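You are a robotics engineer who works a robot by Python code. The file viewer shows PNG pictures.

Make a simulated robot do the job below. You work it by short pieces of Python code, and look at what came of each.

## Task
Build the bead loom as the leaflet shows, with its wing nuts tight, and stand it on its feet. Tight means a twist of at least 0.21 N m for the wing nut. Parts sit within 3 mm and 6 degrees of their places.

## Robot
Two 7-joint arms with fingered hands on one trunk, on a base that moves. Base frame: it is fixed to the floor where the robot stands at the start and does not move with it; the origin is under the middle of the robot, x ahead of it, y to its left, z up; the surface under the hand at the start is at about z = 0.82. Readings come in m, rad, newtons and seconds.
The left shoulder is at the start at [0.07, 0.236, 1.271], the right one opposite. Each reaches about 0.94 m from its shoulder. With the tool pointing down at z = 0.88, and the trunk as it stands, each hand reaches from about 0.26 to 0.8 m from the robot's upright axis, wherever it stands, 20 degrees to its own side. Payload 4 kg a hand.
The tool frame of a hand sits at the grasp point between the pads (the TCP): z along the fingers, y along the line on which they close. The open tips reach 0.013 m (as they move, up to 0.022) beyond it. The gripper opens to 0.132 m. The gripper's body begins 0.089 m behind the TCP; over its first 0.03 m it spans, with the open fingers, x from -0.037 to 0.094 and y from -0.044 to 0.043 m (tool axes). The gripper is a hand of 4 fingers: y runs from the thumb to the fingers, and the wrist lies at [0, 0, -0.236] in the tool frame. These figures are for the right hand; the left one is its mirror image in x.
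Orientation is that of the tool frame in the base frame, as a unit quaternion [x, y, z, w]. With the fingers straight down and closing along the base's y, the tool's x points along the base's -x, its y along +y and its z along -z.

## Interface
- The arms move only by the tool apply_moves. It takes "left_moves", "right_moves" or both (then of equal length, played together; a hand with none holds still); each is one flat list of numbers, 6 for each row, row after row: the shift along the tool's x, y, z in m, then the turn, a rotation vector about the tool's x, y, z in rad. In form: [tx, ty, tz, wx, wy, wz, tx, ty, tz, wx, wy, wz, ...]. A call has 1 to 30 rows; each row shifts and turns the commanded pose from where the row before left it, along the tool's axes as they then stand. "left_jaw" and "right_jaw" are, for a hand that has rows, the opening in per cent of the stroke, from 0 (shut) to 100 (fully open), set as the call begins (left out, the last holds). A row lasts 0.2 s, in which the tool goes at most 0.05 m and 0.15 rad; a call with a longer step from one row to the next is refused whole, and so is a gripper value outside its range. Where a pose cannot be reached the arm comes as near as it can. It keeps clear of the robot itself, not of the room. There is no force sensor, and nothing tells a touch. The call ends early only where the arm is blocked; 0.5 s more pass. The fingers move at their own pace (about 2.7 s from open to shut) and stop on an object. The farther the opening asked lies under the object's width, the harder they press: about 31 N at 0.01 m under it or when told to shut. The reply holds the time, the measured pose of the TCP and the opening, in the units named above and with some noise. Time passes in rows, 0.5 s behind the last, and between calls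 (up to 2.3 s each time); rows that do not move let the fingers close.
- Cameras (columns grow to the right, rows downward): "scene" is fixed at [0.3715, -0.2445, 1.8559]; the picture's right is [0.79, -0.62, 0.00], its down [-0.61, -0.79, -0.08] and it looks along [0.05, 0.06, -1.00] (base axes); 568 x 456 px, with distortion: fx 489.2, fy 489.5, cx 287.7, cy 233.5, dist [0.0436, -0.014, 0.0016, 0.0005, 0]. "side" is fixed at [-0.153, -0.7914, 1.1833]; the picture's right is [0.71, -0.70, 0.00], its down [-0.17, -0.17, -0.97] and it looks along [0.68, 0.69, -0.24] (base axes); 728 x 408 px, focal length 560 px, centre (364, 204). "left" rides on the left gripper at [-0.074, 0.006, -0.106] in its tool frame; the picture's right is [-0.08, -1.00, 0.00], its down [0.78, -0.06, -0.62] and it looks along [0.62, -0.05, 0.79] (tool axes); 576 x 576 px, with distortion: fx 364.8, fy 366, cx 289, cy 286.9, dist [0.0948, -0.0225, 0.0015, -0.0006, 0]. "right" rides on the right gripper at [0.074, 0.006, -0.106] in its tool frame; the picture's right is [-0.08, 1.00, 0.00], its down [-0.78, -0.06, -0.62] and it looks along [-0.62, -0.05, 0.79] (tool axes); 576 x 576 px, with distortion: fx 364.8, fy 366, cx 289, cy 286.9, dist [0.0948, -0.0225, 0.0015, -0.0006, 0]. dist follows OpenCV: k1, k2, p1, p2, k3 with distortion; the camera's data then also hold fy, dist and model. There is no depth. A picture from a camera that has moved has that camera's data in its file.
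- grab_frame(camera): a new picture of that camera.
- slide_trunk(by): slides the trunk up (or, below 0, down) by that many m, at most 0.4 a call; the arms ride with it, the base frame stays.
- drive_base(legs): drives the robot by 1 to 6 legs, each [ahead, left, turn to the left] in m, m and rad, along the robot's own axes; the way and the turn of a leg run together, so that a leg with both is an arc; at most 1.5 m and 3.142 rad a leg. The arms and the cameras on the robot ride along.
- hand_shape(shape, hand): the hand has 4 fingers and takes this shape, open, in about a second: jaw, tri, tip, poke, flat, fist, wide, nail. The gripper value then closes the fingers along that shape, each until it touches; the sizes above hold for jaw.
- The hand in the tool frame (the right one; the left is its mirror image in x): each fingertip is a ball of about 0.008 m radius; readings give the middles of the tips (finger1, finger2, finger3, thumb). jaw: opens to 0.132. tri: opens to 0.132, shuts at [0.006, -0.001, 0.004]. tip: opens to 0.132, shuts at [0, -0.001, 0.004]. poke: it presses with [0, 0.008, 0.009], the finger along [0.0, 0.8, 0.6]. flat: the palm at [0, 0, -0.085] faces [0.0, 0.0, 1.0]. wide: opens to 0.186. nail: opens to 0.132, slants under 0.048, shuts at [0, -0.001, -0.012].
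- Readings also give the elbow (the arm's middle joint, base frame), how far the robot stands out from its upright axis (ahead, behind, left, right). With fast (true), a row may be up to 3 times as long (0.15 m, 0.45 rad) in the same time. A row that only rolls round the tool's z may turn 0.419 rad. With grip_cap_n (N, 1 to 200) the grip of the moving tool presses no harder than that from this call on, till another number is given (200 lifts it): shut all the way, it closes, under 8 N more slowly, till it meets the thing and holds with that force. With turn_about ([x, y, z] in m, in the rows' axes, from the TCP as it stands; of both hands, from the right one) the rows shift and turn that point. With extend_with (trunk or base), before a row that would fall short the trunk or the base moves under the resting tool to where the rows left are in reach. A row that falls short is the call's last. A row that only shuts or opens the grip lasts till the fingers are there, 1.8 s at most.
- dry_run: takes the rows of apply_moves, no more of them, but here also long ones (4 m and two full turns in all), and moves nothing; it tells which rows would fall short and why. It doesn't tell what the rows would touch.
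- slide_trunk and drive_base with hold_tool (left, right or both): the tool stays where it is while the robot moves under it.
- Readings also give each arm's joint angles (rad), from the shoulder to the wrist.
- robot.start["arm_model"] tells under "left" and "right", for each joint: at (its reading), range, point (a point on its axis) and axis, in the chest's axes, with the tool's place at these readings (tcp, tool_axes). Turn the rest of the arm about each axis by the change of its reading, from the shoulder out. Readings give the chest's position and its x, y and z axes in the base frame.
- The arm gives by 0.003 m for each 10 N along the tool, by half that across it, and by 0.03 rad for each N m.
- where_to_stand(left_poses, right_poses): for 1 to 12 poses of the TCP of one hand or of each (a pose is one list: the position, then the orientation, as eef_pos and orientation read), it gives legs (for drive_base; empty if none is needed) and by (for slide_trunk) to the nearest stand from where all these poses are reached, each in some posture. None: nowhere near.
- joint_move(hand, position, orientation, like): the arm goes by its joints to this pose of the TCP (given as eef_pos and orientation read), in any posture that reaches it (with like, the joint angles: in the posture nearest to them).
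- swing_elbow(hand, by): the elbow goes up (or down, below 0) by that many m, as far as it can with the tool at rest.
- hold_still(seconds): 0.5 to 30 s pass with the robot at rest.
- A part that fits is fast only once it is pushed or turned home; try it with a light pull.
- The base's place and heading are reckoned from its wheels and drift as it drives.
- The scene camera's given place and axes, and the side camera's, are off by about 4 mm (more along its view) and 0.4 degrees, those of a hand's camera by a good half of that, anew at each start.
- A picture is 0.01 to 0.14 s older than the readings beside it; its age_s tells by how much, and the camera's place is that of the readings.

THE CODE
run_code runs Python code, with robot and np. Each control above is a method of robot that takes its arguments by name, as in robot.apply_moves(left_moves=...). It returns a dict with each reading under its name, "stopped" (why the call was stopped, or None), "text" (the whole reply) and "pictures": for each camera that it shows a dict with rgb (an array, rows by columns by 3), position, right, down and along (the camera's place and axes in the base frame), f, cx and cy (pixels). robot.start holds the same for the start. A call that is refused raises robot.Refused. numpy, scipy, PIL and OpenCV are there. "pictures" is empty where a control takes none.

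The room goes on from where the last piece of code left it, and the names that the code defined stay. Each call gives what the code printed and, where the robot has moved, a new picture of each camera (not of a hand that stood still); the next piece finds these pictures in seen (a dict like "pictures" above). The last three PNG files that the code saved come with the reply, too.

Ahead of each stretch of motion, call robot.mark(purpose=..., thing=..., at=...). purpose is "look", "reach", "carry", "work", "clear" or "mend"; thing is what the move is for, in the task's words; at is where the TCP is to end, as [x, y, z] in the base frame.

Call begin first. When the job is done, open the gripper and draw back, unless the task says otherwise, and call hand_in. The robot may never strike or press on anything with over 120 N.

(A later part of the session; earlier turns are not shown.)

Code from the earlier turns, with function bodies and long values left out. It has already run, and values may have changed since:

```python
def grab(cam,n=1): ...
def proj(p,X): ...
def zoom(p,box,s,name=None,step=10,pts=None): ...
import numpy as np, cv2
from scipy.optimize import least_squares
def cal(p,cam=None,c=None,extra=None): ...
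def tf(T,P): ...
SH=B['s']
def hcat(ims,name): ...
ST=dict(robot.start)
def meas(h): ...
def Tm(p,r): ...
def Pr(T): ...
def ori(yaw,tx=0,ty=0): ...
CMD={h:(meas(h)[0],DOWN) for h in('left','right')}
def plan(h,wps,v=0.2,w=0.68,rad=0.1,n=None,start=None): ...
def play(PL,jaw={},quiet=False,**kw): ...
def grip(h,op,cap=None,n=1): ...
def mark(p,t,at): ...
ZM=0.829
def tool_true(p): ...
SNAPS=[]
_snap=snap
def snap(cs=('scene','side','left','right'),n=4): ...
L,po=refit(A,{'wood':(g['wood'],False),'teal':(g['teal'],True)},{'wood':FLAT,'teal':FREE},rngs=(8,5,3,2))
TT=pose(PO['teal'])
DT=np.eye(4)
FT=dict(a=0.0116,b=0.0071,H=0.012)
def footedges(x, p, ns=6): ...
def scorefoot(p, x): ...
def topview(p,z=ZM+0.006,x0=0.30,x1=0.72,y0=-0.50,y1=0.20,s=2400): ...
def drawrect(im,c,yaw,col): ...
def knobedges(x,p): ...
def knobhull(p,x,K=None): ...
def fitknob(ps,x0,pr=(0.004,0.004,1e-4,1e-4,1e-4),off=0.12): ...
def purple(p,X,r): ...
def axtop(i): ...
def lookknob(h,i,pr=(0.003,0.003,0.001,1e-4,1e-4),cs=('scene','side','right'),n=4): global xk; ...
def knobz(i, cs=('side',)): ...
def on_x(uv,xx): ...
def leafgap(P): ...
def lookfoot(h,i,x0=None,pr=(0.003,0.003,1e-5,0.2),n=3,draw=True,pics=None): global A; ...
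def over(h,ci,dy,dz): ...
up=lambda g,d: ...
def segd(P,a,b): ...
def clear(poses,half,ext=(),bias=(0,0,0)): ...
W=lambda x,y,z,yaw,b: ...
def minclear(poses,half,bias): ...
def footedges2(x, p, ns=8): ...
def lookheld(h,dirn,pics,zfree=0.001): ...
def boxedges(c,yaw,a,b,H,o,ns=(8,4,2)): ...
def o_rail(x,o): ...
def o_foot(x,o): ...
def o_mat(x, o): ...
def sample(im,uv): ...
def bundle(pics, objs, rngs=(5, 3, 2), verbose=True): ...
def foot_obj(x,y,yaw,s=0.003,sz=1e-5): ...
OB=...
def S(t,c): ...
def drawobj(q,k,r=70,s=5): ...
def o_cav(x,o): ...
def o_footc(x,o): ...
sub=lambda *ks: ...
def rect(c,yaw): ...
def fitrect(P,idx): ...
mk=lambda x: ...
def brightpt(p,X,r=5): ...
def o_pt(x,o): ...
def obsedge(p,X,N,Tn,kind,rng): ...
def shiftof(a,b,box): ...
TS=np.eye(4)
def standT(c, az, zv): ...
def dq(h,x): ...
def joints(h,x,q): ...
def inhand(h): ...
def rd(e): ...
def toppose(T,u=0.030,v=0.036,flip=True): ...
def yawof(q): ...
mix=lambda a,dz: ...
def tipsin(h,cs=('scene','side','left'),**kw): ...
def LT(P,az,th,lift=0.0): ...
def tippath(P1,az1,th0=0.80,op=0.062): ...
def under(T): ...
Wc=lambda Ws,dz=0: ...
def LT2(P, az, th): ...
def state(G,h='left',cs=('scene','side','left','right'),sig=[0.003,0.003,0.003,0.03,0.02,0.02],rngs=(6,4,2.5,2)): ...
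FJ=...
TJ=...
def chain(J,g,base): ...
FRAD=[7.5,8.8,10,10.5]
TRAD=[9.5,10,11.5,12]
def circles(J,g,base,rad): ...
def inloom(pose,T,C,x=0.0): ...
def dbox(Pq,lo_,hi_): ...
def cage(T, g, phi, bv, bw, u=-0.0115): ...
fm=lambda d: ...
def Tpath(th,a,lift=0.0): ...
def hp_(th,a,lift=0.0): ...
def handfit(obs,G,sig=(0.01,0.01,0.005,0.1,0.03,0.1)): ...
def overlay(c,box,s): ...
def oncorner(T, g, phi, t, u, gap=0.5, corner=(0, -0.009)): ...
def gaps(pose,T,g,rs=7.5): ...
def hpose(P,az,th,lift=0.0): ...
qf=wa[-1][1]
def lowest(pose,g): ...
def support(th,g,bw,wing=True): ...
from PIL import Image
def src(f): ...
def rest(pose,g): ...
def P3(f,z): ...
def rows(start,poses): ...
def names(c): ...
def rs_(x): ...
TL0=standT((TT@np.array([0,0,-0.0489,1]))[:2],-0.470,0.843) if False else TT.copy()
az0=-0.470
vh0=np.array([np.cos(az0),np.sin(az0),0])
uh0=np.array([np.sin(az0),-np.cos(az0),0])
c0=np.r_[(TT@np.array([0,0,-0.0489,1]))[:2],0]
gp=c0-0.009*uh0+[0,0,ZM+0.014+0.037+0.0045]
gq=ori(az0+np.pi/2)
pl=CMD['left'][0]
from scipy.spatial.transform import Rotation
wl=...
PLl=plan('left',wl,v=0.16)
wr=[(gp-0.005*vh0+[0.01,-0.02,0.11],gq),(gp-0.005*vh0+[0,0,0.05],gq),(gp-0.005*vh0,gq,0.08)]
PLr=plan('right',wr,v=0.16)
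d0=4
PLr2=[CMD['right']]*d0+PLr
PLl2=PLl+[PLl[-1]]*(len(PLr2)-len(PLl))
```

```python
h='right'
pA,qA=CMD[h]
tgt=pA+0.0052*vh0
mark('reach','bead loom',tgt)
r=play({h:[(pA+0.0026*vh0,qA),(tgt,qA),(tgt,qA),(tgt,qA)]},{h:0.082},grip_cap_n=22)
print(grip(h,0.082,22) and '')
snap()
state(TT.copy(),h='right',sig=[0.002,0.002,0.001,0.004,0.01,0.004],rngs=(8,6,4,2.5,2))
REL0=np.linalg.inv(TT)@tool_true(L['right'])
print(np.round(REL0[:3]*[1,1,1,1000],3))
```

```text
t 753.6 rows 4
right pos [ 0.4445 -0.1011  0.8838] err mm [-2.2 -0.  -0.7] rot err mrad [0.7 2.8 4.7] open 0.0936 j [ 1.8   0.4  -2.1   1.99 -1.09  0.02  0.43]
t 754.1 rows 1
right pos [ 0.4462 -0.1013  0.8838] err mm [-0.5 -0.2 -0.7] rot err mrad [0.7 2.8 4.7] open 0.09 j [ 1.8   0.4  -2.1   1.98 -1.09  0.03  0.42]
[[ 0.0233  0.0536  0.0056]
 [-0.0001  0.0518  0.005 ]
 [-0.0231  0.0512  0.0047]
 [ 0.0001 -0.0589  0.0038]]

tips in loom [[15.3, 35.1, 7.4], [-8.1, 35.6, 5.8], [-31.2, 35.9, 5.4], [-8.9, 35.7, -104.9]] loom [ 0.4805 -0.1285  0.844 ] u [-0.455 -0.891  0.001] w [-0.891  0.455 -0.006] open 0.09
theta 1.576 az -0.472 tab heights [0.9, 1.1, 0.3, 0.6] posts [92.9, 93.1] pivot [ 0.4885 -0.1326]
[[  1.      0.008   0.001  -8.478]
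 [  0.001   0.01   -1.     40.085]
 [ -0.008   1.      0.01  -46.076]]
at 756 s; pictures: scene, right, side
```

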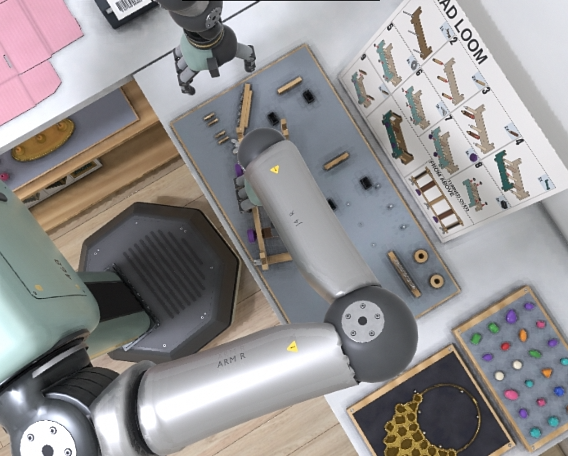

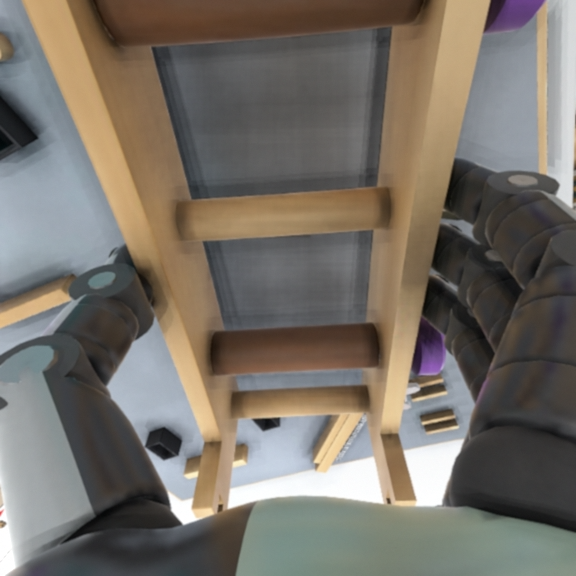

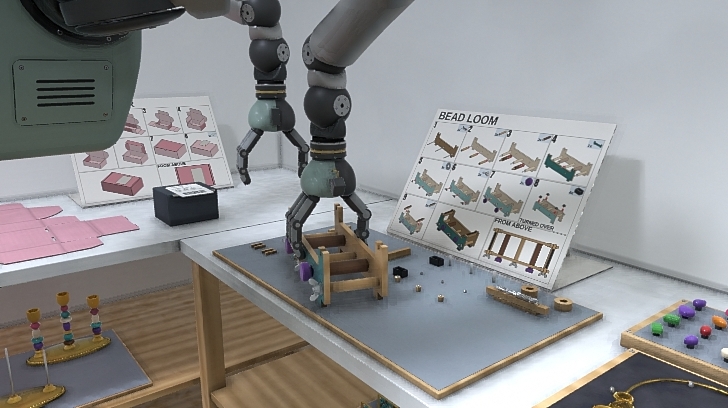

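```python
pA,qA=CMD[h]
mark('carry','bead loom',pA+[0,0,0.028])
r=play({h:[(pA+[0,0,dz],qA) for dz in (0.004,0.011,0.020,0.028)]})
snap()
G=tool_true(L['right'])@np.linalg.inv(REL0)
state(G,h='right',sig=[0.002,0.002,0.002,0.02,0.01,0.02],rngs=(8,6,4,2.5,2))
REL1=np.linalg.inv(TT)@tool_true(L['right'])
print(np.round(REL1[:3]*[1,1,1,1000],3))
hcat([overlay('side',(250,170,450,330),4),overlay('left',(220,230,480,520),3)],'/tmp/a.png')
```

```text
t 757.5 rows 4
right pos [ 0.4448 -0.1009  0.9108] err mm [-1.9  0.2 -1.7] rot err mrad [0.7 2.8 4.7] open 0.0892 j [ 1.85  0.42 -2.06  2.02 -1.13  0.07  0.44]
tips in loom [[14.0, 67.2, 7.6], [-8.6, 67.6, 6.2], [-32.4, 67.0, 5.3], [-9.5, 65.8, -104.8]] loom [ 0.4817 -0.127   0.8404] u [-0.45  -0.893 -0.023] w [-0.892  0.451 -0.021] open 0.0892
theta 1.592 az -0.467 tab heights [0.1, -4.9, -1.9, -6.9] posts [92.3, 86.9] pivot [ 0.4901 -0.1309]
[[  1.      0.002   0.022  -9.514]
 [  0.022   0.024  -0.999  70.989]
 [ -0.003   1.      0.024 -46.05 ]]
at 760 s; pictures: scene, right, side, a.png
```

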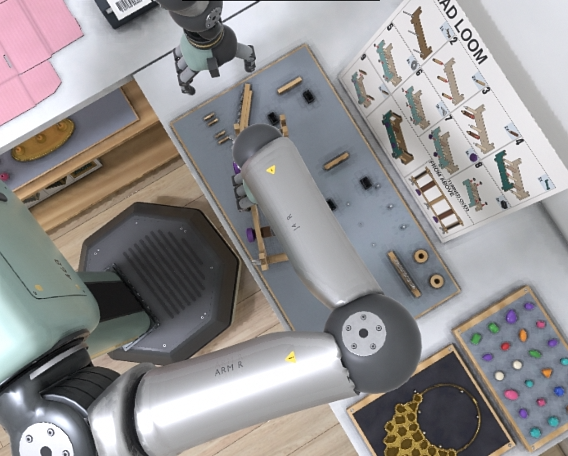

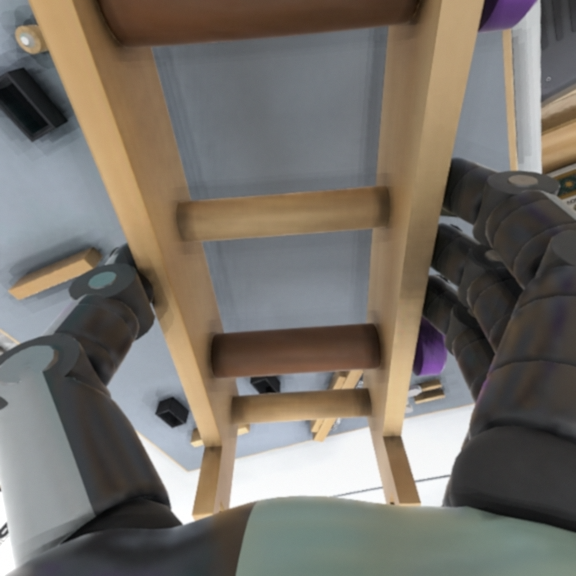

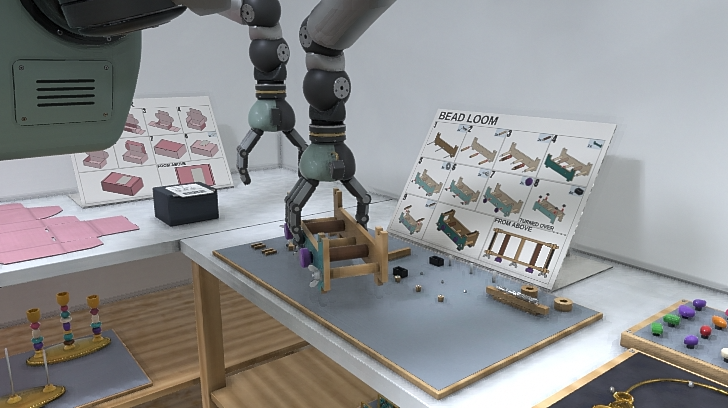

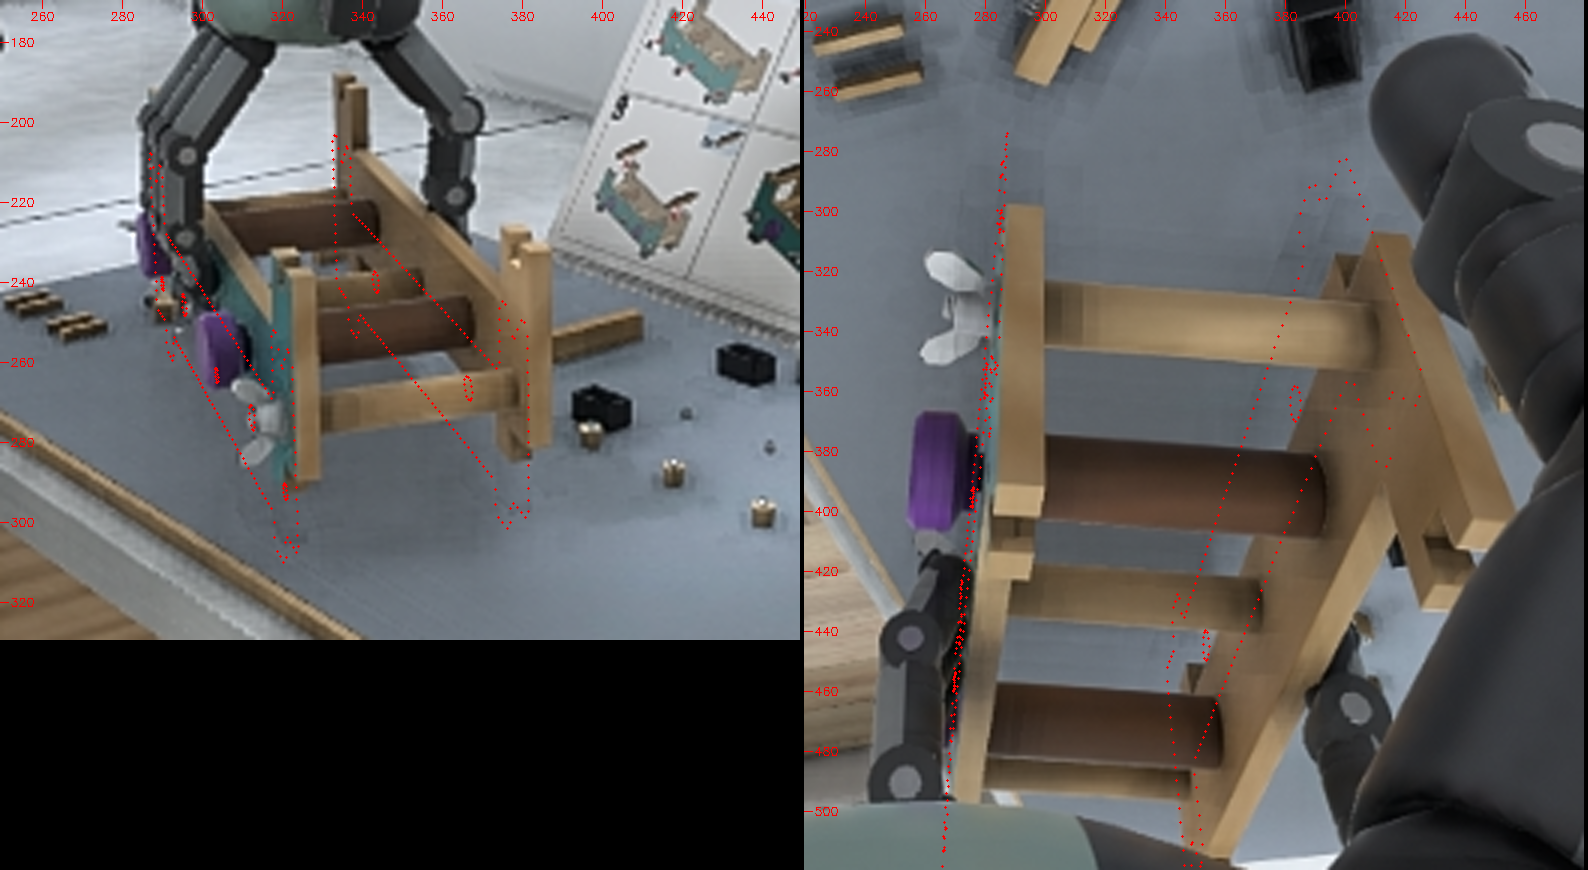

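```python
print(SH, DT)
print({k:(v if not isinstance(v,dict) else {a:b for a,b in v.items() if not callable(b)}) for k,v in OB.items()})
print([k for k in L['right'].keys()])
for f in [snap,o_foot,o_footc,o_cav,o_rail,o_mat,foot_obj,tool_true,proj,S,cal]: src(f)
```

```text
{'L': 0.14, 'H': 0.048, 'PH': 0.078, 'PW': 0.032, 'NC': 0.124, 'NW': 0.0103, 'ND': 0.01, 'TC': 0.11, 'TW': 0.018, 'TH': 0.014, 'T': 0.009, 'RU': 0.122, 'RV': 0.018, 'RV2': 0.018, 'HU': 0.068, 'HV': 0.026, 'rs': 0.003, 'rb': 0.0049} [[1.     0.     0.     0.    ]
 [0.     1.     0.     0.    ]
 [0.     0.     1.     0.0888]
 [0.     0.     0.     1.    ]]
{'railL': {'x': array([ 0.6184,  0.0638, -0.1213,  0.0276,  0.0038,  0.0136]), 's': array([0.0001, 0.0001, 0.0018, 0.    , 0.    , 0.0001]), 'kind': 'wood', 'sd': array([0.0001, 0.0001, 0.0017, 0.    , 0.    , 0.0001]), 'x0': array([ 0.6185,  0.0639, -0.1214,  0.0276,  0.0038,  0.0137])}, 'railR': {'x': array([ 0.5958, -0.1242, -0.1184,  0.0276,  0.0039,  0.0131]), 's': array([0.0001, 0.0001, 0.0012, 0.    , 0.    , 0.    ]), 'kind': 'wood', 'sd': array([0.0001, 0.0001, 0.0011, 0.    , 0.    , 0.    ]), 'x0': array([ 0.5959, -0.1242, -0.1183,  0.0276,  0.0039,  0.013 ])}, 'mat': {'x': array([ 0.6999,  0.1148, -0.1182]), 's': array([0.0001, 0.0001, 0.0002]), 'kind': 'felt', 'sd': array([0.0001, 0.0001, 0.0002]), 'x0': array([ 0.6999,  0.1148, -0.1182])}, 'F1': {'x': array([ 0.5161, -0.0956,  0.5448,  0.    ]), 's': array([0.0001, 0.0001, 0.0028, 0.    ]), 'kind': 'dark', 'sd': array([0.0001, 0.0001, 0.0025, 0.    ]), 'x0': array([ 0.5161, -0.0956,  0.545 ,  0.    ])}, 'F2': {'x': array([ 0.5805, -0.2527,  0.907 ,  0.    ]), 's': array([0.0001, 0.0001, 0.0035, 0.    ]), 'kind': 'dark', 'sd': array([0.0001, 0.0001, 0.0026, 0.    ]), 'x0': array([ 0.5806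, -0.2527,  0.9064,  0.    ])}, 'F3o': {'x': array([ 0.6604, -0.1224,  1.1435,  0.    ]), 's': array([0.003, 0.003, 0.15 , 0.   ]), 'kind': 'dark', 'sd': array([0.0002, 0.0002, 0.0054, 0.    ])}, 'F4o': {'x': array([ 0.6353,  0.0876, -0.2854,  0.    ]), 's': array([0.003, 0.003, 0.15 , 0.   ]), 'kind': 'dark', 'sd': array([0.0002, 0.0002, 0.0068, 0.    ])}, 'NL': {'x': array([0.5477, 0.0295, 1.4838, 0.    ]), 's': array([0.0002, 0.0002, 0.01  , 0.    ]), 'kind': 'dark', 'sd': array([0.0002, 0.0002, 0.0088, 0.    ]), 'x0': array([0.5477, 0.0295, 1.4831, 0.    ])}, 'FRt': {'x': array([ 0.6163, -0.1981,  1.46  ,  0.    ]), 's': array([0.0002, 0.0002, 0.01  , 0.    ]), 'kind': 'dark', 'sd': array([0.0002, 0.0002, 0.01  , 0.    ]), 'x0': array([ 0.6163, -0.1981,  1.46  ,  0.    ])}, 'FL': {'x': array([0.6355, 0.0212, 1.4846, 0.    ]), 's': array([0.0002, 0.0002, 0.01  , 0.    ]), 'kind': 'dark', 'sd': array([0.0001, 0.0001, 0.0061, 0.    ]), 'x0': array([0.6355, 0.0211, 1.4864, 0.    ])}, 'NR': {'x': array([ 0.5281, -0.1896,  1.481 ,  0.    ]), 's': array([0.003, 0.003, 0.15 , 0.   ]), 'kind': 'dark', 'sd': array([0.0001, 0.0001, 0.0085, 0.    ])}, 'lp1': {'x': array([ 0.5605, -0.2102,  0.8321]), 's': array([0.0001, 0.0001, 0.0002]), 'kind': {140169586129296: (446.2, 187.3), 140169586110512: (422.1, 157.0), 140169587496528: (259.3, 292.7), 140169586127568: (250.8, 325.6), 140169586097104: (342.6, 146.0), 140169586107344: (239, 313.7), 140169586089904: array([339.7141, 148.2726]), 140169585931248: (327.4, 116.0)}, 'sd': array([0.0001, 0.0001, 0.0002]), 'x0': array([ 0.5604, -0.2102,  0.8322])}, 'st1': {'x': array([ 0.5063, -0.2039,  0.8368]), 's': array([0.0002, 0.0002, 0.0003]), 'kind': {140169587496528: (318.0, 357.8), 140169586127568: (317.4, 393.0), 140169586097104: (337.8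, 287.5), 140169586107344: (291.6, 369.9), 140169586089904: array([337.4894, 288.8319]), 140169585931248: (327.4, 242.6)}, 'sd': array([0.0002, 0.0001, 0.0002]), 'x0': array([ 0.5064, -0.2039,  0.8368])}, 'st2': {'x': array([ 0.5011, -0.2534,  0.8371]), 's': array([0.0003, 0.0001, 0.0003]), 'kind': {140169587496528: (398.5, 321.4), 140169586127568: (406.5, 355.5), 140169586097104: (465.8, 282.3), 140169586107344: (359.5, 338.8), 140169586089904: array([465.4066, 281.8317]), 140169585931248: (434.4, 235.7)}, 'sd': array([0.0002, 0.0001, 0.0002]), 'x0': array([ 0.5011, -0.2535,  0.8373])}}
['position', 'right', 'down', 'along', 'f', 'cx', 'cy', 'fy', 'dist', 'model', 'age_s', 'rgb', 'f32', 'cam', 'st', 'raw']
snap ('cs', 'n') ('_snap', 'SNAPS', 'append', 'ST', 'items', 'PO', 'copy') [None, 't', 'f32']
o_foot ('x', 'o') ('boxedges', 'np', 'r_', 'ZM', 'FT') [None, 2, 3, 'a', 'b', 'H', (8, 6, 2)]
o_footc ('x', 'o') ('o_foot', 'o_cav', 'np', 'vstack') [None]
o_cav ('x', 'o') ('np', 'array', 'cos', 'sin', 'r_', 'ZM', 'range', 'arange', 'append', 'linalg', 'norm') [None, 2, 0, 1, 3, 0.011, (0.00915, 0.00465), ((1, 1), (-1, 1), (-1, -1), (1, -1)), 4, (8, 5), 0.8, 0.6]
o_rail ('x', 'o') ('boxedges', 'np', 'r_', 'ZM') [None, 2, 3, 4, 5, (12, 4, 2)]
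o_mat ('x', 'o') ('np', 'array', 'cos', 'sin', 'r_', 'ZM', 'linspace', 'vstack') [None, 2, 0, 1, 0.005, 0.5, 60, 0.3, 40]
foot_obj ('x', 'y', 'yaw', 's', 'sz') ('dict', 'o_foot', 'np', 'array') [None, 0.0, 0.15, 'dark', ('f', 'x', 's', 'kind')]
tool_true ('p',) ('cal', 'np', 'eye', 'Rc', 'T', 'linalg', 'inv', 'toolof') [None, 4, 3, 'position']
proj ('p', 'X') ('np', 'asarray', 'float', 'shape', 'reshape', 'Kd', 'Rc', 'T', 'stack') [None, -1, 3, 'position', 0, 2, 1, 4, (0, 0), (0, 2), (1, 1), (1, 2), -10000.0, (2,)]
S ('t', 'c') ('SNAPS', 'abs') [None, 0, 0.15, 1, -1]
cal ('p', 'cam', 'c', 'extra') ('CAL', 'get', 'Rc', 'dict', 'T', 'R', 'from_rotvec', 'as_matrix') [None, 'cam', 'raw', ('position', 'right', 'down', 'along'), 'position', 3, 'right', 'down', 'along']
at 760 s; pictures: none, as the robot has not moved
```

```python
import cv2
from scipy.ndimage import map_coordinates as mapc, gaussian_filter1d as gf1
print(FT)
WT=0.0978
def M_box(lo,hi): return ('b',np.array(lo,float)*1e-3,np.array(hi,float)*1e-3)
def M_cyl(u,v,w0,w1,r): return ('c',np.array([u,v,w0,w1,r],float)*1e-3)
def M_seg(a,b,step=3,m=1.2):
    a=np.array(a,float);b=np.array(b,float);l=np.linalg.norm(b-a);t=(b-a)/l
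    n=max(2,int((l-2*m)/step)+1); s=np.linspace(m,l-m,n)
    return np.c_[(a+s[:,None]*t)*1e-3,np.tile(t,(n,1))]
def M_loommodel(W=97.8):
    pr=[];E=[]
    half=[(0,0),(101,0),(101,-14),(119,-14),(119,0),(140,0),(140,78),(129.15,78),(129.15,68),(118.85,68),(118.85,78),(108,78),(108,48),(0,48)]
    ol=half[1:-1]+[(-u,v) for u,v in half[1:-1][::-1]]
    conc={(101,0),(119,0),(129.15,68),(118.85,68),(108,48)}
    for w0,w1 in ((-9,0),(-W,-W+9)):
        pr.append(M_box((-140,0,w0),(140,48,w1)))
        for s in (-1,1):
            for (a,b,c,d) in ((108,140,48,68),(108,118.85,68,78),(129.15,140,68,78),(101,119,-14,0)):
                pr.append(M_box((min(s*a,s*b),c-0.4*(c>0),w0),(max(s*a,s*b),d+0.4*(c<0),w1)))
        for i,a in enumerate(ol):
            b=ol[(i+1)%len(ol)]
            for w in (w0,w1): E.append(M_seg((*a,w),(*b,w),step=5 if abs(a[0]-b[0])>100 else 2.5))
            if (abs(a[0]),a[1]) not in conc: E.append(M_seg((*a,w0),(*a,w1),step=2))
    cy=[]
    for u in (-122,0,122): pr.append(M_cyl(u,18,-W+9,-9,RSP)); cy.append((u,18,-W+9,-9,RSP)); pr.append(M_cyl(u,18,0,19,18))
    for u in (-68,68): pr.append(M_cyl(u,26,-W+9,-9,RRO)); cy.append((u,26,-W+9,-9,RRO)); pr.append(M_cyl(u,26,0,19,15.5))
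    return dict(pr=pr,E=np.vstack(E),cy=cy)
RSP=7.0;RRO=11.0
def M_boxmodel(a,b,H,step=2,bottom=True,m=1.2):
    E=[];cs=[(a,b),(-a,b),(-a,-b),(a,-b)]
    for i,c in enumerate(cs):
        d=cs[(i+1)%4]; E.append(M_seg((*c,H),(*d,H),step,m)); E.append(M_seg((*c,1),(*c,H),step,m))
        if bottom: E.append(M_seg((*c,0),(*d,0),step,m))
    return dict(pr=[M_box((-a,-b,0),(a,b,H))],E=np.vstack(E),cy=[])
def M_T(x,y,yaw,z=None):
    T=np.eye(4);T[:3,:3]=Rotation.from_rotvec([0,0,yaw]).as_matrix();T[:3,3]=[x,y,ZM if z is None else z];return T
def M_hit(C,P,prims,inf,short):
    D=P-C; l=np.linalg.norm(D,axis=1); tm=1-short/l; hit=np.zeros(len(P),bool)
    D=np.where(np.abs(D)<1e-12,1e-12,D)
    for pr in prims:
        if pr[0]=='b':
            t0=(pr[1]-inf-C)/D;t1=(pr[2]+inf-C)/D
            a=np.minimum(t0,t1).max(1);b=np.maximum(t0,t1).min(1)
        else:
            u,v,w0,w1,r_=pr[1];r_=r_+inf;o=C[:2]-[u,v]
            A_=(D[:,:2]**2).sum(1);B_=D[:,:2]@o;ds=B_**2-A_*(o@o-r_*r_);sq=np.sqrt(np.maximum(ds,0))
            t0=(w0-inf-C[2])/D[:,2];t1=(w1+inf-C[2])/D[:,2]
            a=np.maximum((-B_-sq)/A_,np.minimum(t0,t1));b=np.where(ds>0,np.minimum((-B_+sq)/A_,np.maximum(t0,t1)),-1)
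        hit|=(a<b)&(a<tm)&(b>0)
    return hit
def M_spheres(own=None):
    out=[]
    for hh in ('left','right'):
        p_,q_=meas(hh); g=ST[hh+'_opening']*1000; g=min(max(g,6),131); sx=1 if hh=='right' else -1
        cf=np.array(circles(FJ,g,np.array([30,-88]),FRAD)) if not isinstance(circles(FJ,g,(30,-88),FRAD),tuple) else np.c_[circles(FJ,g,(30,-88),FRAD)]
        ct=np.array(circles(TJ,g,np.array([-30,-88]),TRAD)) if not isinstance(circles(TJ,g,(-30,-88),TRAD),tuple) else np.c_[circles(TJ,g,(-30,-88),TRAD)]
        S_=[np.c_[np.full(len(cf),x),cf[:,:2],cf[:,2]+4] for x in (-23,0,23)]+[np.c_[np.zeros(len(ct)),ct[:,:2],ct[:,2]+4]]
        if hh!=own: S_.append(np.array([[0,0,z,55 if z>-150 else 48] for z in (-120,-150,-180,-210,-236,-270,-300)]+[[sx*74,6,-110,30]],float))
        S_=np.vstack(S_)*1e-3; W_=np.c_[q_.apply(S_[:,:3])+p_,S_[:,3]]; out.append(W_)
        if hh!=own:
            w_=q_.apply([0,0,-0.3])+p_; e_=np.array(ST[hh+'_elbow']); sh_=np.array([0.07,-sx*0.236,1.271])
            out.append(np.array([[*(w_+(e_-w_)*t),0.06] for t in np.linspace(0,1,12)]+[[*(e_+(sh_-e_)*t),0.065] for t in np.linspace(0,1,12)]))
    return np.vstack(out)
def M_hitS(C,P,Sp):
    D=P-C;l=np.linalg.norm(D,axis=1);D=D/l[:,None];O=Sp[:,:3]-C
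    t=D@O.T; d2=(O**2).sum(1)[None]-t**2
    return ((d2<Sp[:,3]**2)&(t>0)&(t-np.sqrt(np.maximum(Sp[:,3]**2-d2,0))<l[:,None])).any(1)
print(circles(FJ,90,(30,-88),FRAD))
PP=snap(); print(type(PP),PP.keys() if isinstance(PP,dict) else None)
```

```text
{'a': 0.0116, 'b': 0.0071, 'H': 0.012}
[[ 52.5      5.       7.5   ]
 [ 53.2105   3.0478   7.6182]
 [ 53.9211   1.0957   7.7364]
 [ 54.6316  -0.8565   7.8545]
 [ 55.3421  -2.8086   7.9727]
 [ 56.0526  -4.7608   8.0909]
 [ 56.7632  -6.7129   8.2091]
 [ 57.4737  -8.6651   8.3273]
 [ 58.1842 -10.6172   8.4455]
 [ 58.8947 -12.5694   8.5636]
 [ 59.6053 -14.5215   8.6818]
 [ 60.3158 -16.4737   8.8   ]
 [ 60.3158 -16.4737   8.8   ]
 [ 60.2895 -19.4498   8.9091]
 [ 60.2632 -22.4258   9.0182]
 [ 60.2368 -25.4019   9.1273]
 [ 60.2105 -28.378    9.2364]
 [ 60.1842 -31.3541   9.3455]
 [ 60.1579 -34.3301   9.4545]
 [ 60.1316 -37.3062   9.5636]
 [ 60.1053 -40.2823   9.6727]
 [ 60.0789 -43.2584   9.7818]
 [ 60.0526 -46.2344   9.8909]
 [ 60.0263 -49.2105  10.    ]
 [ 60.0263 -49.2105  10.    ]
 [ 57.2967 -52.7368  10.0455]
 [ 54.567  -56.2632  10.0909]
 [ 51.8373 -59.7895  10.1364]
 [ 49.1077 -63.3158  10.1818]
 [ 46.378  -66.8421  10.2273]
 [ 43.6483 -70.3684  10.2727]
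 [ 40.9187 -73.8947  10.3182]
 [ 38.189  -77.4211  10.3636]
 [ 35.4593 -80.9474  10.4091]
 [ 32.7297 -84.4737  10.4545]
 [ 30.     -88.      10.5   ]]
<class 'dict'> dict_keys(['scene', 'side', 'left', 'right'])
at 763 s; pictures: none, as the robot has not moved
```

```python
def M_edges(p,X,Tn_,rng,thr=4.0):
    uv=proj(p,X); d=proj(p,X+Tn_*5e-4)-uv; ln=np.linalg.norm(d,axis=1); t=d/np.maximum(ln,1e-9)[:,None]; nr=np.c_[-t[:,1],t[:,0]]
    im=np.asarray(p['f32'] if p.get('f32') is not None else p['rgb'],float); H_,W_=im.shape[:2]
    ok=(uv[:,0]>4)&(uv[:,0]<W_-5)&(uv[:,1]>4)&(uv[:,1]<H_-5)
    sc=p['f']*5e-4/np.linalg.norm(X-p['position'],axis=1); ok&=ln>0.25*sc
    s=np.arange(-rng-2,rng+2.01,0.25); pr=0
    for a in (-1,0,1):
        Q=uv[:,None]+s[None,:,None]*nr[:,None]+a*t[:,None]
        pr=pr+np.stack([mapc(im[...,k],[Q[...,1],Q[...,0]],order=1,mode='nearest') for k in range(3)],-1)/3
    g=np.linalg.norm(gf1(pr,2.6,axis=1,order=1,mode='nearest'),axis=2)*4
    pk=np.zeros_like(g,bool); pk[:,1:-1]=(g[:,1:-1]>=g[:,:-2])&(g[:,1:-1]>g[:,2:])
    sco=np.where(pk&(np.abs(s)<=rng)&(g>thr),np.sqrt(g)*np.exp(-0.5*(s/(0.7*rng))**2),0)
    j=sco.argmax(1); i=np.arange(len(X)); ok&=sco[i,j]>0; j=np.clip(j,1,len(s)-2)
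    a,b,c=g[i,j-1],g[i,j],g[i,j+1]; off=s[j]+0.25*np.clip(0.5*(a-c)/np.minimum(a-2*b+c,-1e-9),-1,1)
    return ok,uv+off[:,None]*nr,nr,np.clip(b/25,0.25,1)
def M_move(T,x,piv=np.zeros(3)):
    D=np.eye(4);D[:3,:3]=Rotation.from_rotvec(x[3:]).as_matrix();D[:3,3]=piv-D[:3,:3]@piv+x[:3];return T@D
def M_cam(p,x):
    q=dict(p);Rm=Rotation.from_rotvec(x[3:]).as_matrix();q['position']=np.asarray(p['position'])+x[:3]
    for k in ('right','down','along'): q[k]=Rm@np.asarray(p[k])
    return q
def M_vis(p,objs,k,Sp):
    o=objs[k];Ti=np.linalg.inv(o['T']);C=tf(Ti,np.asarray(p['position'])[None])[0];E=[o['m']['E']]
    for (u,v,w0,w1,r_) in o['m']['cy']:
        c=np.array([u,v])*1e-3;d=C[:2]-c;l=np.linalg.norm(d);a0=np.arctan2(d[1],d[0]);da=np.arccos(min(1,r_*1e-3/l))
        for sg in (-1,1):
            q=np.array([u,v])+r_*np.array([np.cos(a0+sg*da),np.sin(a0+sg*da)]);E.append(M_seg((*q,w0),(*q,w1),6,6))
    E=np.vstack(E);X=tf(o['T'],E[:,:3]);vis=~M_hit(C,E[:,:3],o['m']['pr'],-1.2e-4,2e-4)
    vis&=~M_hit(C,E[:,:3],o['m']['pr'],5e-4,0.012)|o.get('small',False)
    for j,b in objs.items():
        if j==k or not b['m']['pr']: continue
        Bi=np.linalg.inv(b['T']);vis&=~M_hit(tf(Bi,np.asarray(p['position'])[None])[0],tf(Bi,X),b['m']['pr'],b.get('inf',7e-4),2e-3)
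    vis&=~M_hitS(np.asarray(p['position']),X,Sp)
    vis&=(X-p['position'])@np.asarray(p['along'])>0.45*np.linalg.norm(X-p['position'],axis=1)
    if p['cam'] in('left','right'): vis&=proj(p,X)[:,1]<488
    return E[vis]
CS_={'left':[8e-4]*3+[2e-3]*3,'right':[8e-4]*3+[2e-3]*3,'scene':[5e-4]*3+[1e-3]*3,'side':[5e-4]*3+[1e-3]*3}
def M_fit(pics,objs,rngs=(6,4,2.5,1.8,1.5),cs=None,verbose=True):
    cs=cs or list(pics); T0={k:o['T'].copy() for k,o in objs.items()}; fk_=[k for k,o in objs.items() if o.get('sig') is not None]
    sig=np.concatenate([objs[k]['sig'] for k in fk_]+[CS_[pics[c]['cam']] for c in cs]); x=np.zeros(len(sig))
    Sp={c:pics[c].get('Sp') if pics[c].get('Sp') is not None else M_spheres(pics[c]['cam']) for c in cs}
    def un(x):
        x=(x*sig).reshape(-1,6);Ts=dict(T0)
        for i,k in enumerate(fk_): Ts[k]=M_move(T0[k],x[i],objs[k].get('piv',np.zeros(3)))
        return Ts,{c:M_cam(pics[c],x[len(fk_)+i]) for i,c in enumerate(cs)}
    for rng in rngs:
        Ts,Cs=un(x)
        for k in objs: objs[k]['T']=Ts[k]
        ob=[]
        for c in cs:
            rr=rng if pics[c]['cam'] in('left','right') else max(1.3,rng*0.45)
            for k in objs:
                if objs[k].get('nofit'): continue
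                E=M_vis(Cs[c],objs,k,Sp[c])
                if len(E)==0: continue
                ok,uv,nr,wt=M_edges(Cs[c],tf(Ts[k],E[:,:3]),E[:,3:]@Ts[k][:3,:3].T,rr)
                if ok.any(): ob.append((c,k,E[ok,:3],uv[ok],nr[ok],wt[ok]*(1 if pics[c]['cam'] in('left','right') else 0.6)))
        sc=max(0.5,rng*0.22)
        def f(x,raw=False):
            Ts,Cs=un(x);rs=[((proj(Cs[c],tf(Ts[k],E))-uv)*nr).sum(1) for c,k,E,uv,nr,wt in ob]
            if raw: return rs
            e=np.concatenate(rs);w=np.concatenate([o[5] for o in ob]);e=np.sign(e)*sc*np.sqrt(np.log1p((e/sc)**2))
            return np.r_[e*w/0.9,x]
        s=least_squares(f,x,method='lm',max_nfev=40*len(x)); x=s.x
    Ts,Cs=un(x)
    for k in objs: objs[k]['T']=Ts[k]
    cov=np.linalg.inv(s.jac.T@s.jac)*np.outer(sig,sig)
    if verbose:
        rs=f(x,True)
        for c in cs: print(c,'shift',np.round((x*sig).reshape(-1,6)[len(fk_)+cs.index(c)]*1000,1),{o[1]:(len(r_),round(float(np.median(np.abs(r_))),2)) for o,r_ in zip(ob,rs) if o[0]==c})
    return dict(C=Cs,ob=ob,cov=cov,fk=fk_,Sp=Sp,objs=objs)
def M_draw(F,c,box,s,ks=None,found=False):
    p=F['C'][c];pts=[tf(o['T'],M_vis(p,F['objs'],k,F['Sp'][c])[:,:3]) for k,o in F['objs'].items() if ks is None or k in ks]
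    im=np.ascontiguousarray(zoom(p,box,s))
    for q in proj(p,np.vstack(pts)): cv2.circle(im,(int(round((q[0]-box[0]+0.5)*s)),int(round((q[1]-box[1]+0.5)*s))),1,(255,0,0),-1)
    return im
MLOOM=M_loommodel(); MFOOT=M_boxmodel(11.6,7.1,12); MRAIL=M_boxmodel(27.6,3.85,13.3,step=4,bottom=False)
MMAT=dict(pr=[],cy=[],E=np.vstack([M_seg((0,0,0),(0,-600,0),10,6),M_seg((0,0,0),(-330,0,0),8,6)]))
def M_scene(T,sig=[0.002,0.002,0.002,0.01,0.01,0.01],fs=2e-4):
    ob={'loom':dict(T=T.copy(),m=MLOOM,sig=sig,piv=np.array([0,0.03,-0.049]))}
    for k in ('NL','FL','NR','FRt'): ob[k]=dict(T=M_T(*OB[k]['x'][:3]),m=MFOOT,sig=[fs,fs,1e-6,1e-6,1e-6,fs*50],small=True)
    for k in ('railL','railR'): ob[k]=dict(T=M_T(*OB[k]['x'][:3]),m=MRAIL,small=True)
    ob['mat']=dict(T=M_T(*OB['mat']['x']),m=MMAT)
    return ob
def M_report(T):
    tb=tf(T,np.array([[u,-0.014,w] for w in(-0.0045,-0.0933) for u in(-0.11,0.11)]))
    print('tabs NL NR FL FR',np.round(tb[:,:2],4).tolist(),'h',np.round((tb[:,2]-ZM)*1000,1),'az %.4f'%np.arctan2(T[0,0],-T[1,0]))
    return tb
import time; t0=time.time()
G=tool_true(PP['right'])@np.linalg.inv(REL0)
F=M_fit(PP,M_scene(G)); TH_=F['objs']['loom']['T']; M_report(TH_); print(time.time()-t0)
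REL1=np.linalg.inv(TH_)@tool_true(PP['right']); print(np.round(REL1[:3]*[1,1,1,1000],3))
Image.fromarray(M_draw(F,'right',(0,0,576,576),2)).save('/tmp/a.png')
hcat([M_draw(F,'side',(250,170,470,330),4),M_draw(F,'left',(220,120,560,520),3)],'/tmp/b.png')
```

```text
scene shift [-0.   0.1 -0.   0.2  0.1  0.1] {'loom': (30, 0.29), 'FL': (56, 0.17), 'FRt': (48, 0.26), 'railL': (40, 0.2), 'railR': (31, 0.14), 'mat': (94, 0.14)}
side shift [-0.2  0.  -0.2 -0.2  0.3  0.7] {'loom': (529, 0.19), 'NL': (10, 0.25), 'NR': (62, 0.24), 'FRt': (61, 0.17), 'railL': (3, 0.48), 'railR': (31, 0.2), 'mat': (64, 0.52)}
left shift [ 0.3  0.2 -0.3  0.   1.8 -1.9] {'loom': (424, 0.24), 'NL': (65, 0.23), 'FL': (65, 0.24), 'NR': (4, 0.38), 'railL': (41, 0.25), 'railR': (3, 0.21), 'mat': (25, 0.66)}
right shift [-0.5 -1.5  0.1 -2.5  2.4  0.4] {'loom': (304, 0.29), 'NL': (30, 0.18), 'FL': (59, 0.21), 'NR': (55, 0.14), 'railL': (18, 0.32), 'railR': (35, 0.25), 'mat': (20, 0.18)}
tabs NL NR FL FR [[0.4559, 0.0095], [0.3571, -0.1869], [0.5352, -0.0305], [0.4364, -0.2269]] h [28.2 19.4 30.8 22. ] az -0.4660
7.772017240524292
[[  0.999   0.001   0.039  -9.793]
 [  0.039   0.032  -0.999  42.425]
 [ -0.002   0.999   0.032 -45.883]]
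at 763 s; pictures: a.png, b.png
```

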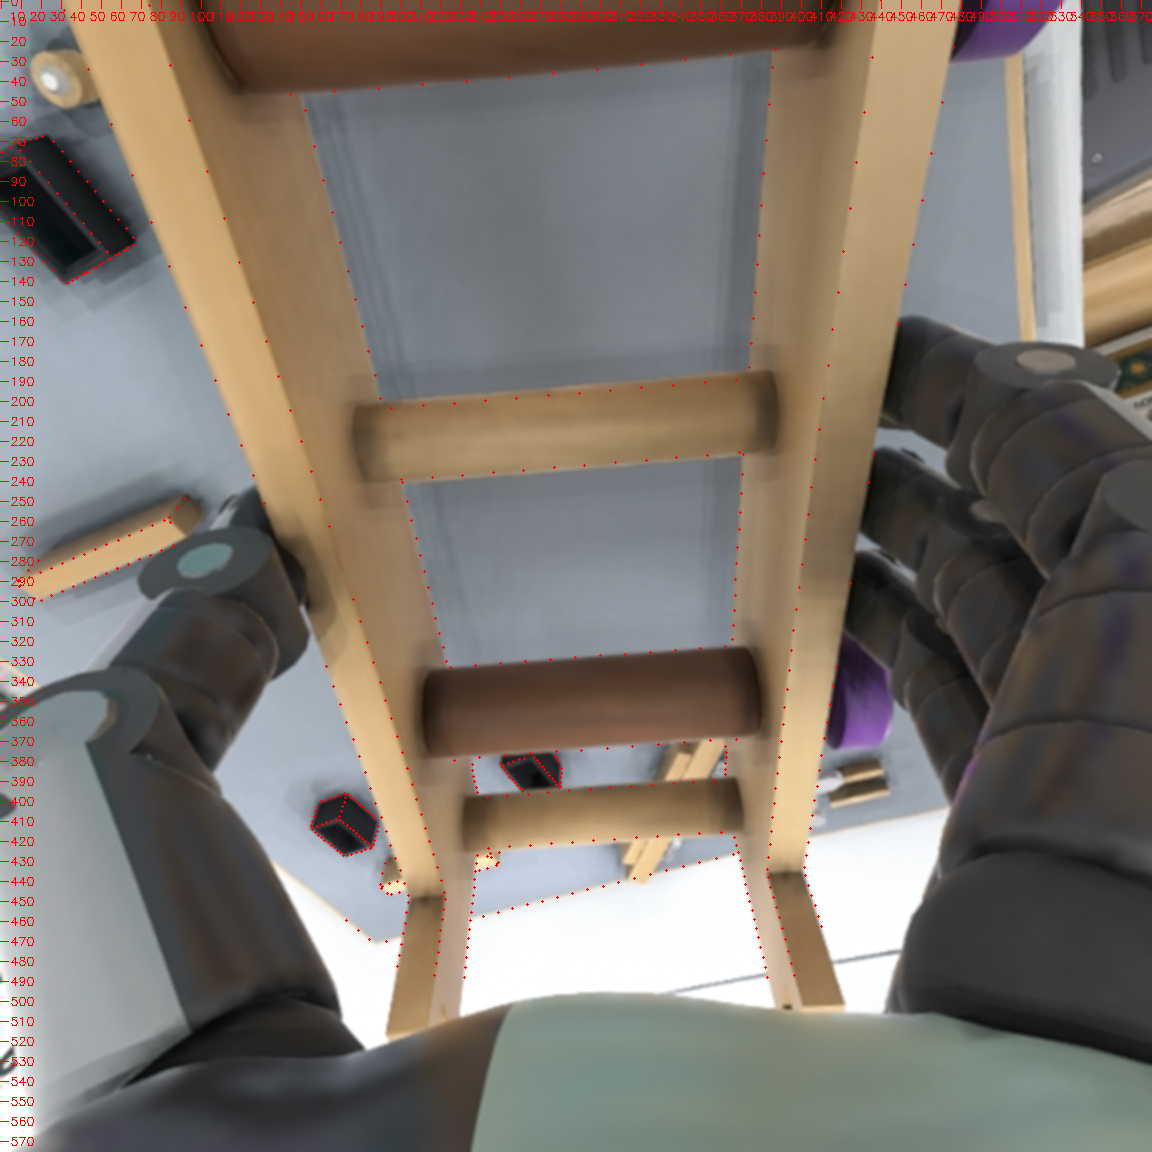

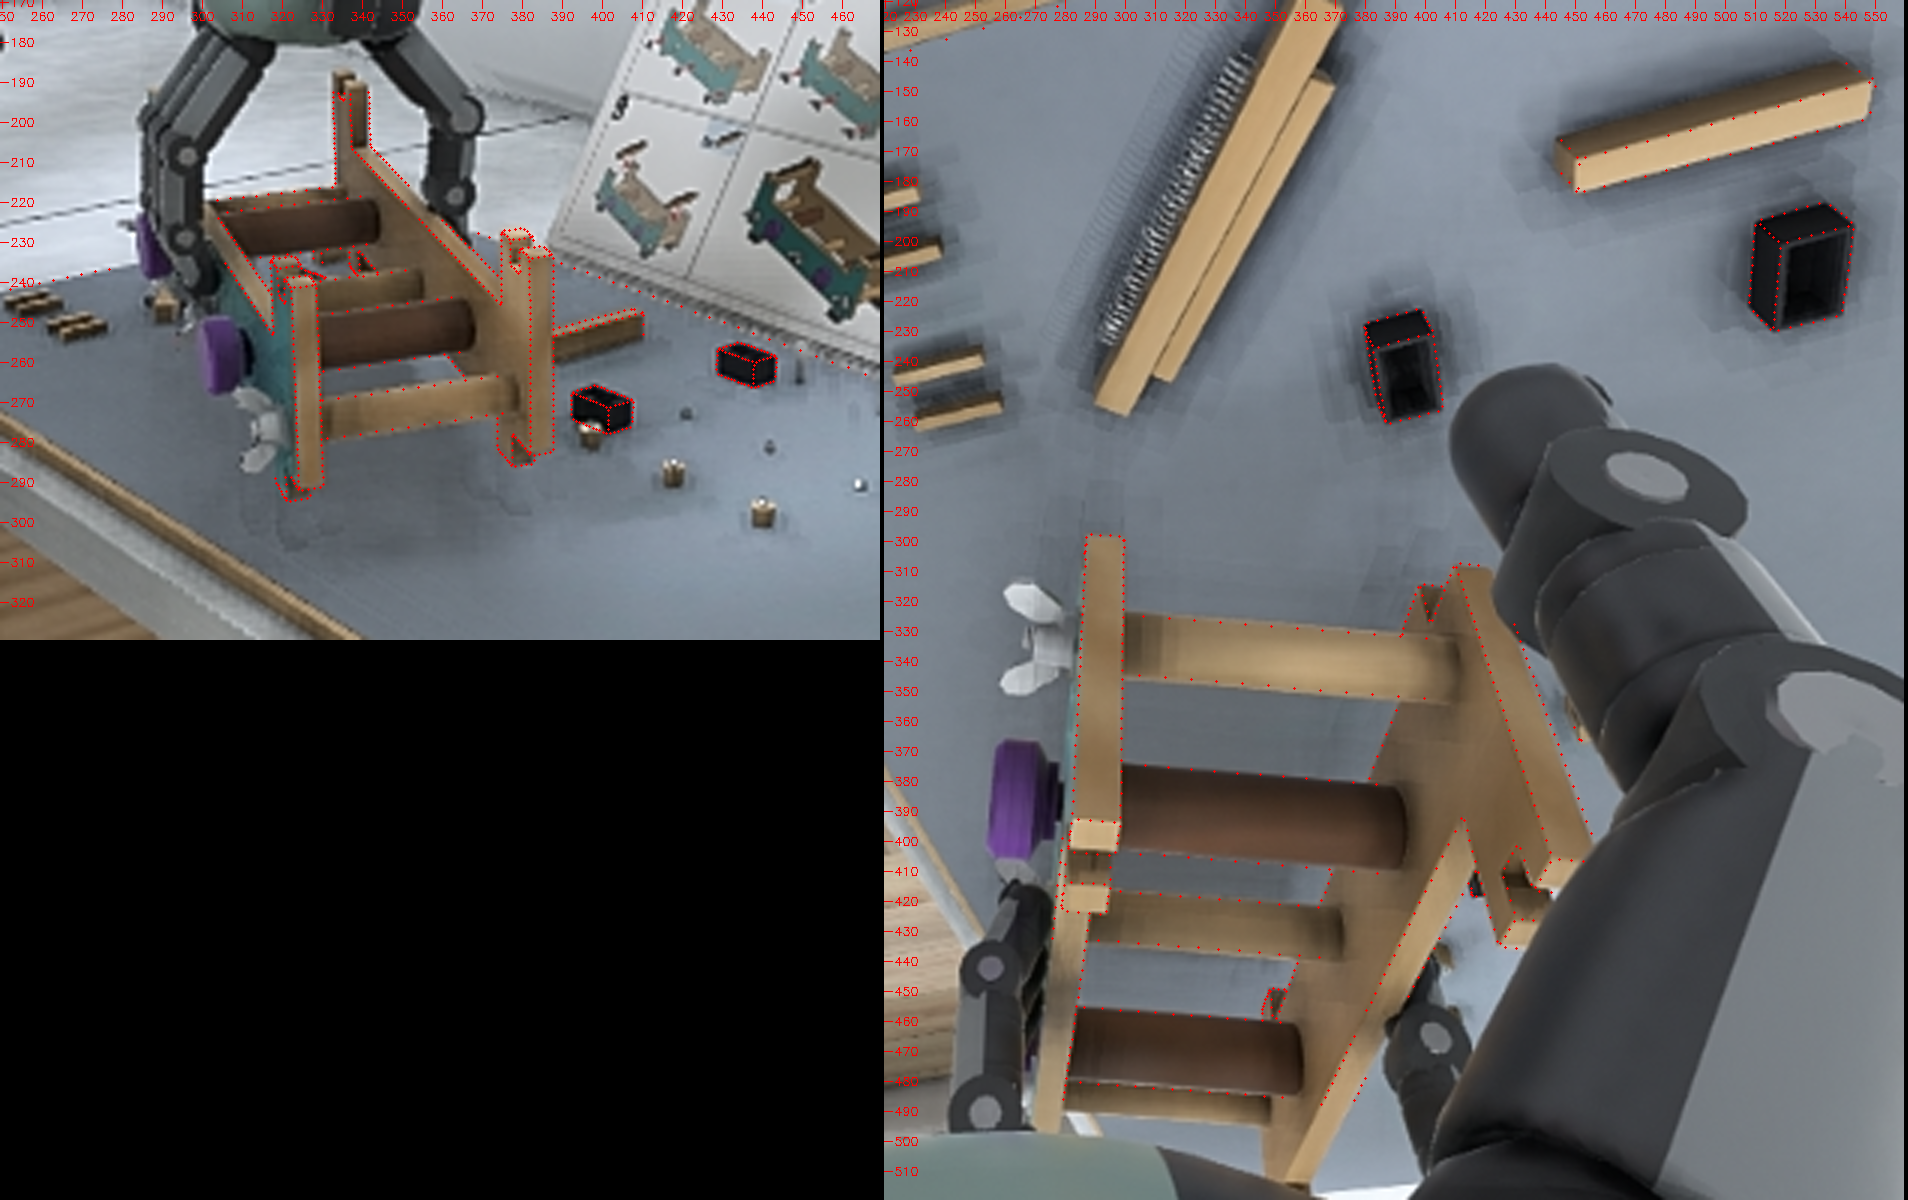

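```python
print([(round(s[0],2),list(s[1].keys())) for s in SNAPS[-8:]])
for s in SNAPS[-6:]:
    pp={'right':s[1]['right']}
    pp['right']['Sp']=F['Sp']['right']+np.r_[tool_true(pp['right'])[:3,3]-tool_true(PP['right'])[:3,3],0]
    G=tool_true(pp['right'])@np.linalg.inv(REL0 if s[0]<757 else REL1)
    ob={'loom':M_scene(G,sig=[0.003]*3+[0.03]*3)['loom']}
    f_=M_fit(pp,ob,rngs=(8,5,3,2,1.5),verbose=False)
    Rl=np.linalg.inv(ob['loom']['T'])@tool_true(pp['right'])
    print(round(s[0],2),np.round(Rl[:3,3]*1000,2),np.round([Rl[1,0],Rl[1,1],Rl[0,1]],4))
```

```text
[(747.8, ['scene', 'side', 'left', 'right']), (752.3, ['scene', 'side', 'left', 'right']), (752.3, ['scene', 'side', 'left', 'right']), (754.1, ['scene', 'side', 'left', 'right']), (754.1, ['scene', 'side', 'left', 'right']), (757.5, ['scene', 'side', 'left', 'right']), (757.5, ['scene', 'side', 'left', 'right']), (757.5, ['scene', 'side', 'left', 'right'])]
752.3 [ -8.31  41.6  -43.82] [0.0036 0.0008 0.0049]
754.1 [ -7.1   40.94 -45.62] [0.0028 0.0085 0.0079]
754.1 [ -6.92  41.   -45.64] [0.0027 0.0094 0.0074]
757.5 [ -7.72  41.64 -45.87] [0.026  0.0198 0.0044]
757.5 [ -7.79  41.86 -45.89] [0.0326 0.0242 0.0033]
757.5 [ -7.96  42.4  -45.96] [0.0447 0.0345 0.0012]
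at 763 s; pictures: none, as the robot has not moved
```

```python
print(type(PP['right']['st']), PP['right']['age_s'])
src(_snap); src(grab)
st_=PP['right']['st']
print(st_ if not isinstance(st_,dict) else {k:v for k,v in st_.items() if k in('t',)})
for s in SNAPS[-5:]: 
    x=s[1]['right']['st']; print(s[0], x['t'] if isinstance(x,dict) and 't' in x else x)
```

```text
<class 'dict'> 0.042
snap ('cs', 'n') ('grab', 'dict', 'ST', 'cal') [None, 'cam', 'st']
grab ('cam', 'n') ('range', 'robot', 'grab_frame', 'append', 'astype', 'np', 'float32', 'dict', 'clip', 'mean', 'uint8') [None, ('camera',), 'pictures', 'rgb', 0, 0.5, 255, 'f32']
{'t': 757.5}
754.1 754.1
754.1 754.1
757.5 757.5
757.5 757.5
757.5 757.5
at 763 s; pictures: none, as the robot has not moved
```

```python
h='right'
CREEP=np.array([0,-0.00018,0,0.0035,0.0006,-0.0045]); GPIV=np.array([-0.009,0.036,-0.049])
def crept(T,dt): return M_move(T,CREEP*dt,GPIV)
def Tdes(hh):
    T=TS.copy(); T[2,3]=ZM+0.014+hh*1e-3; return T
def cmd_for(Tnow,Tgoal,h='right'):
    return Pr(Tgoal@np.linalg.inv(Tnow)@Tm(*CMD[h]))
print(np.round(tf(TS,np.array([[u,-0.014,w] for w in(-0.0045,-0.0933) for u in(-0.11,0.11)])),4), [OB[k]['x'][:2] for k in ('NL','NR','FL','FRt')])
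Tp=crept(TH_,5.5)
Tlev=M_T(0,0,0); Tlev=standT((TH_@np.array([0,0.036,-0.0489,1]))[:2],-0.466,ZM+0.014+0.028); print(Tlev)
w1=cmd_for(crept(TH_,3.2),Tlev); w2=cmd_for(Tp,Tdes(27)); w3=cmd_for(Tp,Tdes(17))
print(w1[0],w2[0],w3[0])
PLc=plan(h,[(w1[0]+0.12*(w2[0]-w1[0]),w1[1]),(w2[0],w2[1])],v=0.10,rad=0.01)
PLc+=[(w2[0]+(w3[0]-w2[0])*t,w3[1]) for t in (0.55,1.0)]
for i,ps in enumerate(PLc):
    Tq=Tm(*ps)@np.linalg.inv(Tm(*CMD[h]))@crept(TH_,2.3+0.2*(i+2))
    print(i,end=' '); M_report(Tq)
```

```text
[[ 0.5475  0.0293  0.8315]
 [ 0.5279 -0.1898  0.8315]
 [ 0.6359  0.0214  0.8315]
 [ 0.6163 -0.1977  0.8315]] [array([0.5477, 0.0295]), array([ 0.5281, -0.1896]), array([0.6355, 0.0212]), array([ 0.6163, -0.1981])]
[[-0.4493  0.     -0.8934  0.4003]
 [-0.8934  0.      0.4493 -0.0879]
 [ 0.      1.     -0.      0.871 ]
 [ 0.      0.      0.      1.    ]]
[ 0.4472 -0.1008  0.9157] [ 0.5817 -0.0745  0.9151] [ 0.5817 -0.0745  0.9051]
0 tabs NL NR FL FR [[0.4709, 0.0118], [0.373, -0.1852], [0.5504, -0.0277], [0.4525, -0.2247]] h [27.9 28.4 27.7 28.2] az -0.4609
1 tabs NL NR FL FR [[0.4836, 0.0158], [0.3982, -0.187], [0.5655, -0.0187], [0.4801, -0.2215]] h [27.6 28.4 27.4 28.2] az -0.3985
2 tabs NL NR FL FR [[0.4964, 0.0193], [0.4238, -0.1884], [0.5802, -0.01], [0.5076, -0.2177]] h [27.4 28.4 27.2 28.2] az -0.3362
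3 tabs NL NR FL FR [[0.5092, 0.0224], [0.4497, -0.1895], [0.5947, -0.0017], [0.5352, -0.2135]] h [27.3 28.4 27.  28.1] az -0.2738
4 tabs NL NR FL FR [[0.522, 0.025], [0.4759, -0.1901], [0.6089, 0.0064], [0.5627, -0.2087]] h [27.1 28.4 26.7 28.1] az -0.2114
5 tabs NL NR FL FR [[0.535, 0.0273], [0.5023, -0.1903], [0.6228, 0.0141], [0.5901, -0.2035]] h [26.9 28.4 26.5 28. ] az -0.1490
6 tabs NL NR FL FR [[0.5473, 0.029], [0.5275, -0.1901], [0.6357, 0.021], [0.6159, -0.1981]] h [26.8 28.4 26.3 27.9] az -0.0902
7 tabs NL NR FL FR [[0.5473, 0.029], [0.5275, -0.1901], [0.6357, 0.021], [0.616, -0.1981]] h [21.3 22.7 20.9 22.3] az -0.0900
8 tabs NL NR FL FR [[0.5473, 0.0291], [0.5276, -0.19], [0.6358, 0.0211], [0.616, -0.198]] h [16.9 18.  16.5 17.7] az -0.0899
at 763 s; pictures: none, as the robot has not moved
```

```python
mark('carry','bead loom',PLc[-1][0])
r=play({h:PLc})
PP=snap(('right','left','side'),1); tP=ST['t']
```

```text
t 764.9 rows 9
right pos [ 0.5813 -0.0748  0.9024] err mm [-0.4 -0.3 -2.7] rot err mrad [ 0.6  2.8 -0.4] open 0.0891 j [ 1.81  0.11 -2.2   1.33 -1.11  0.39 -0.26]
at 765 s; pictures: scene, right, side
```

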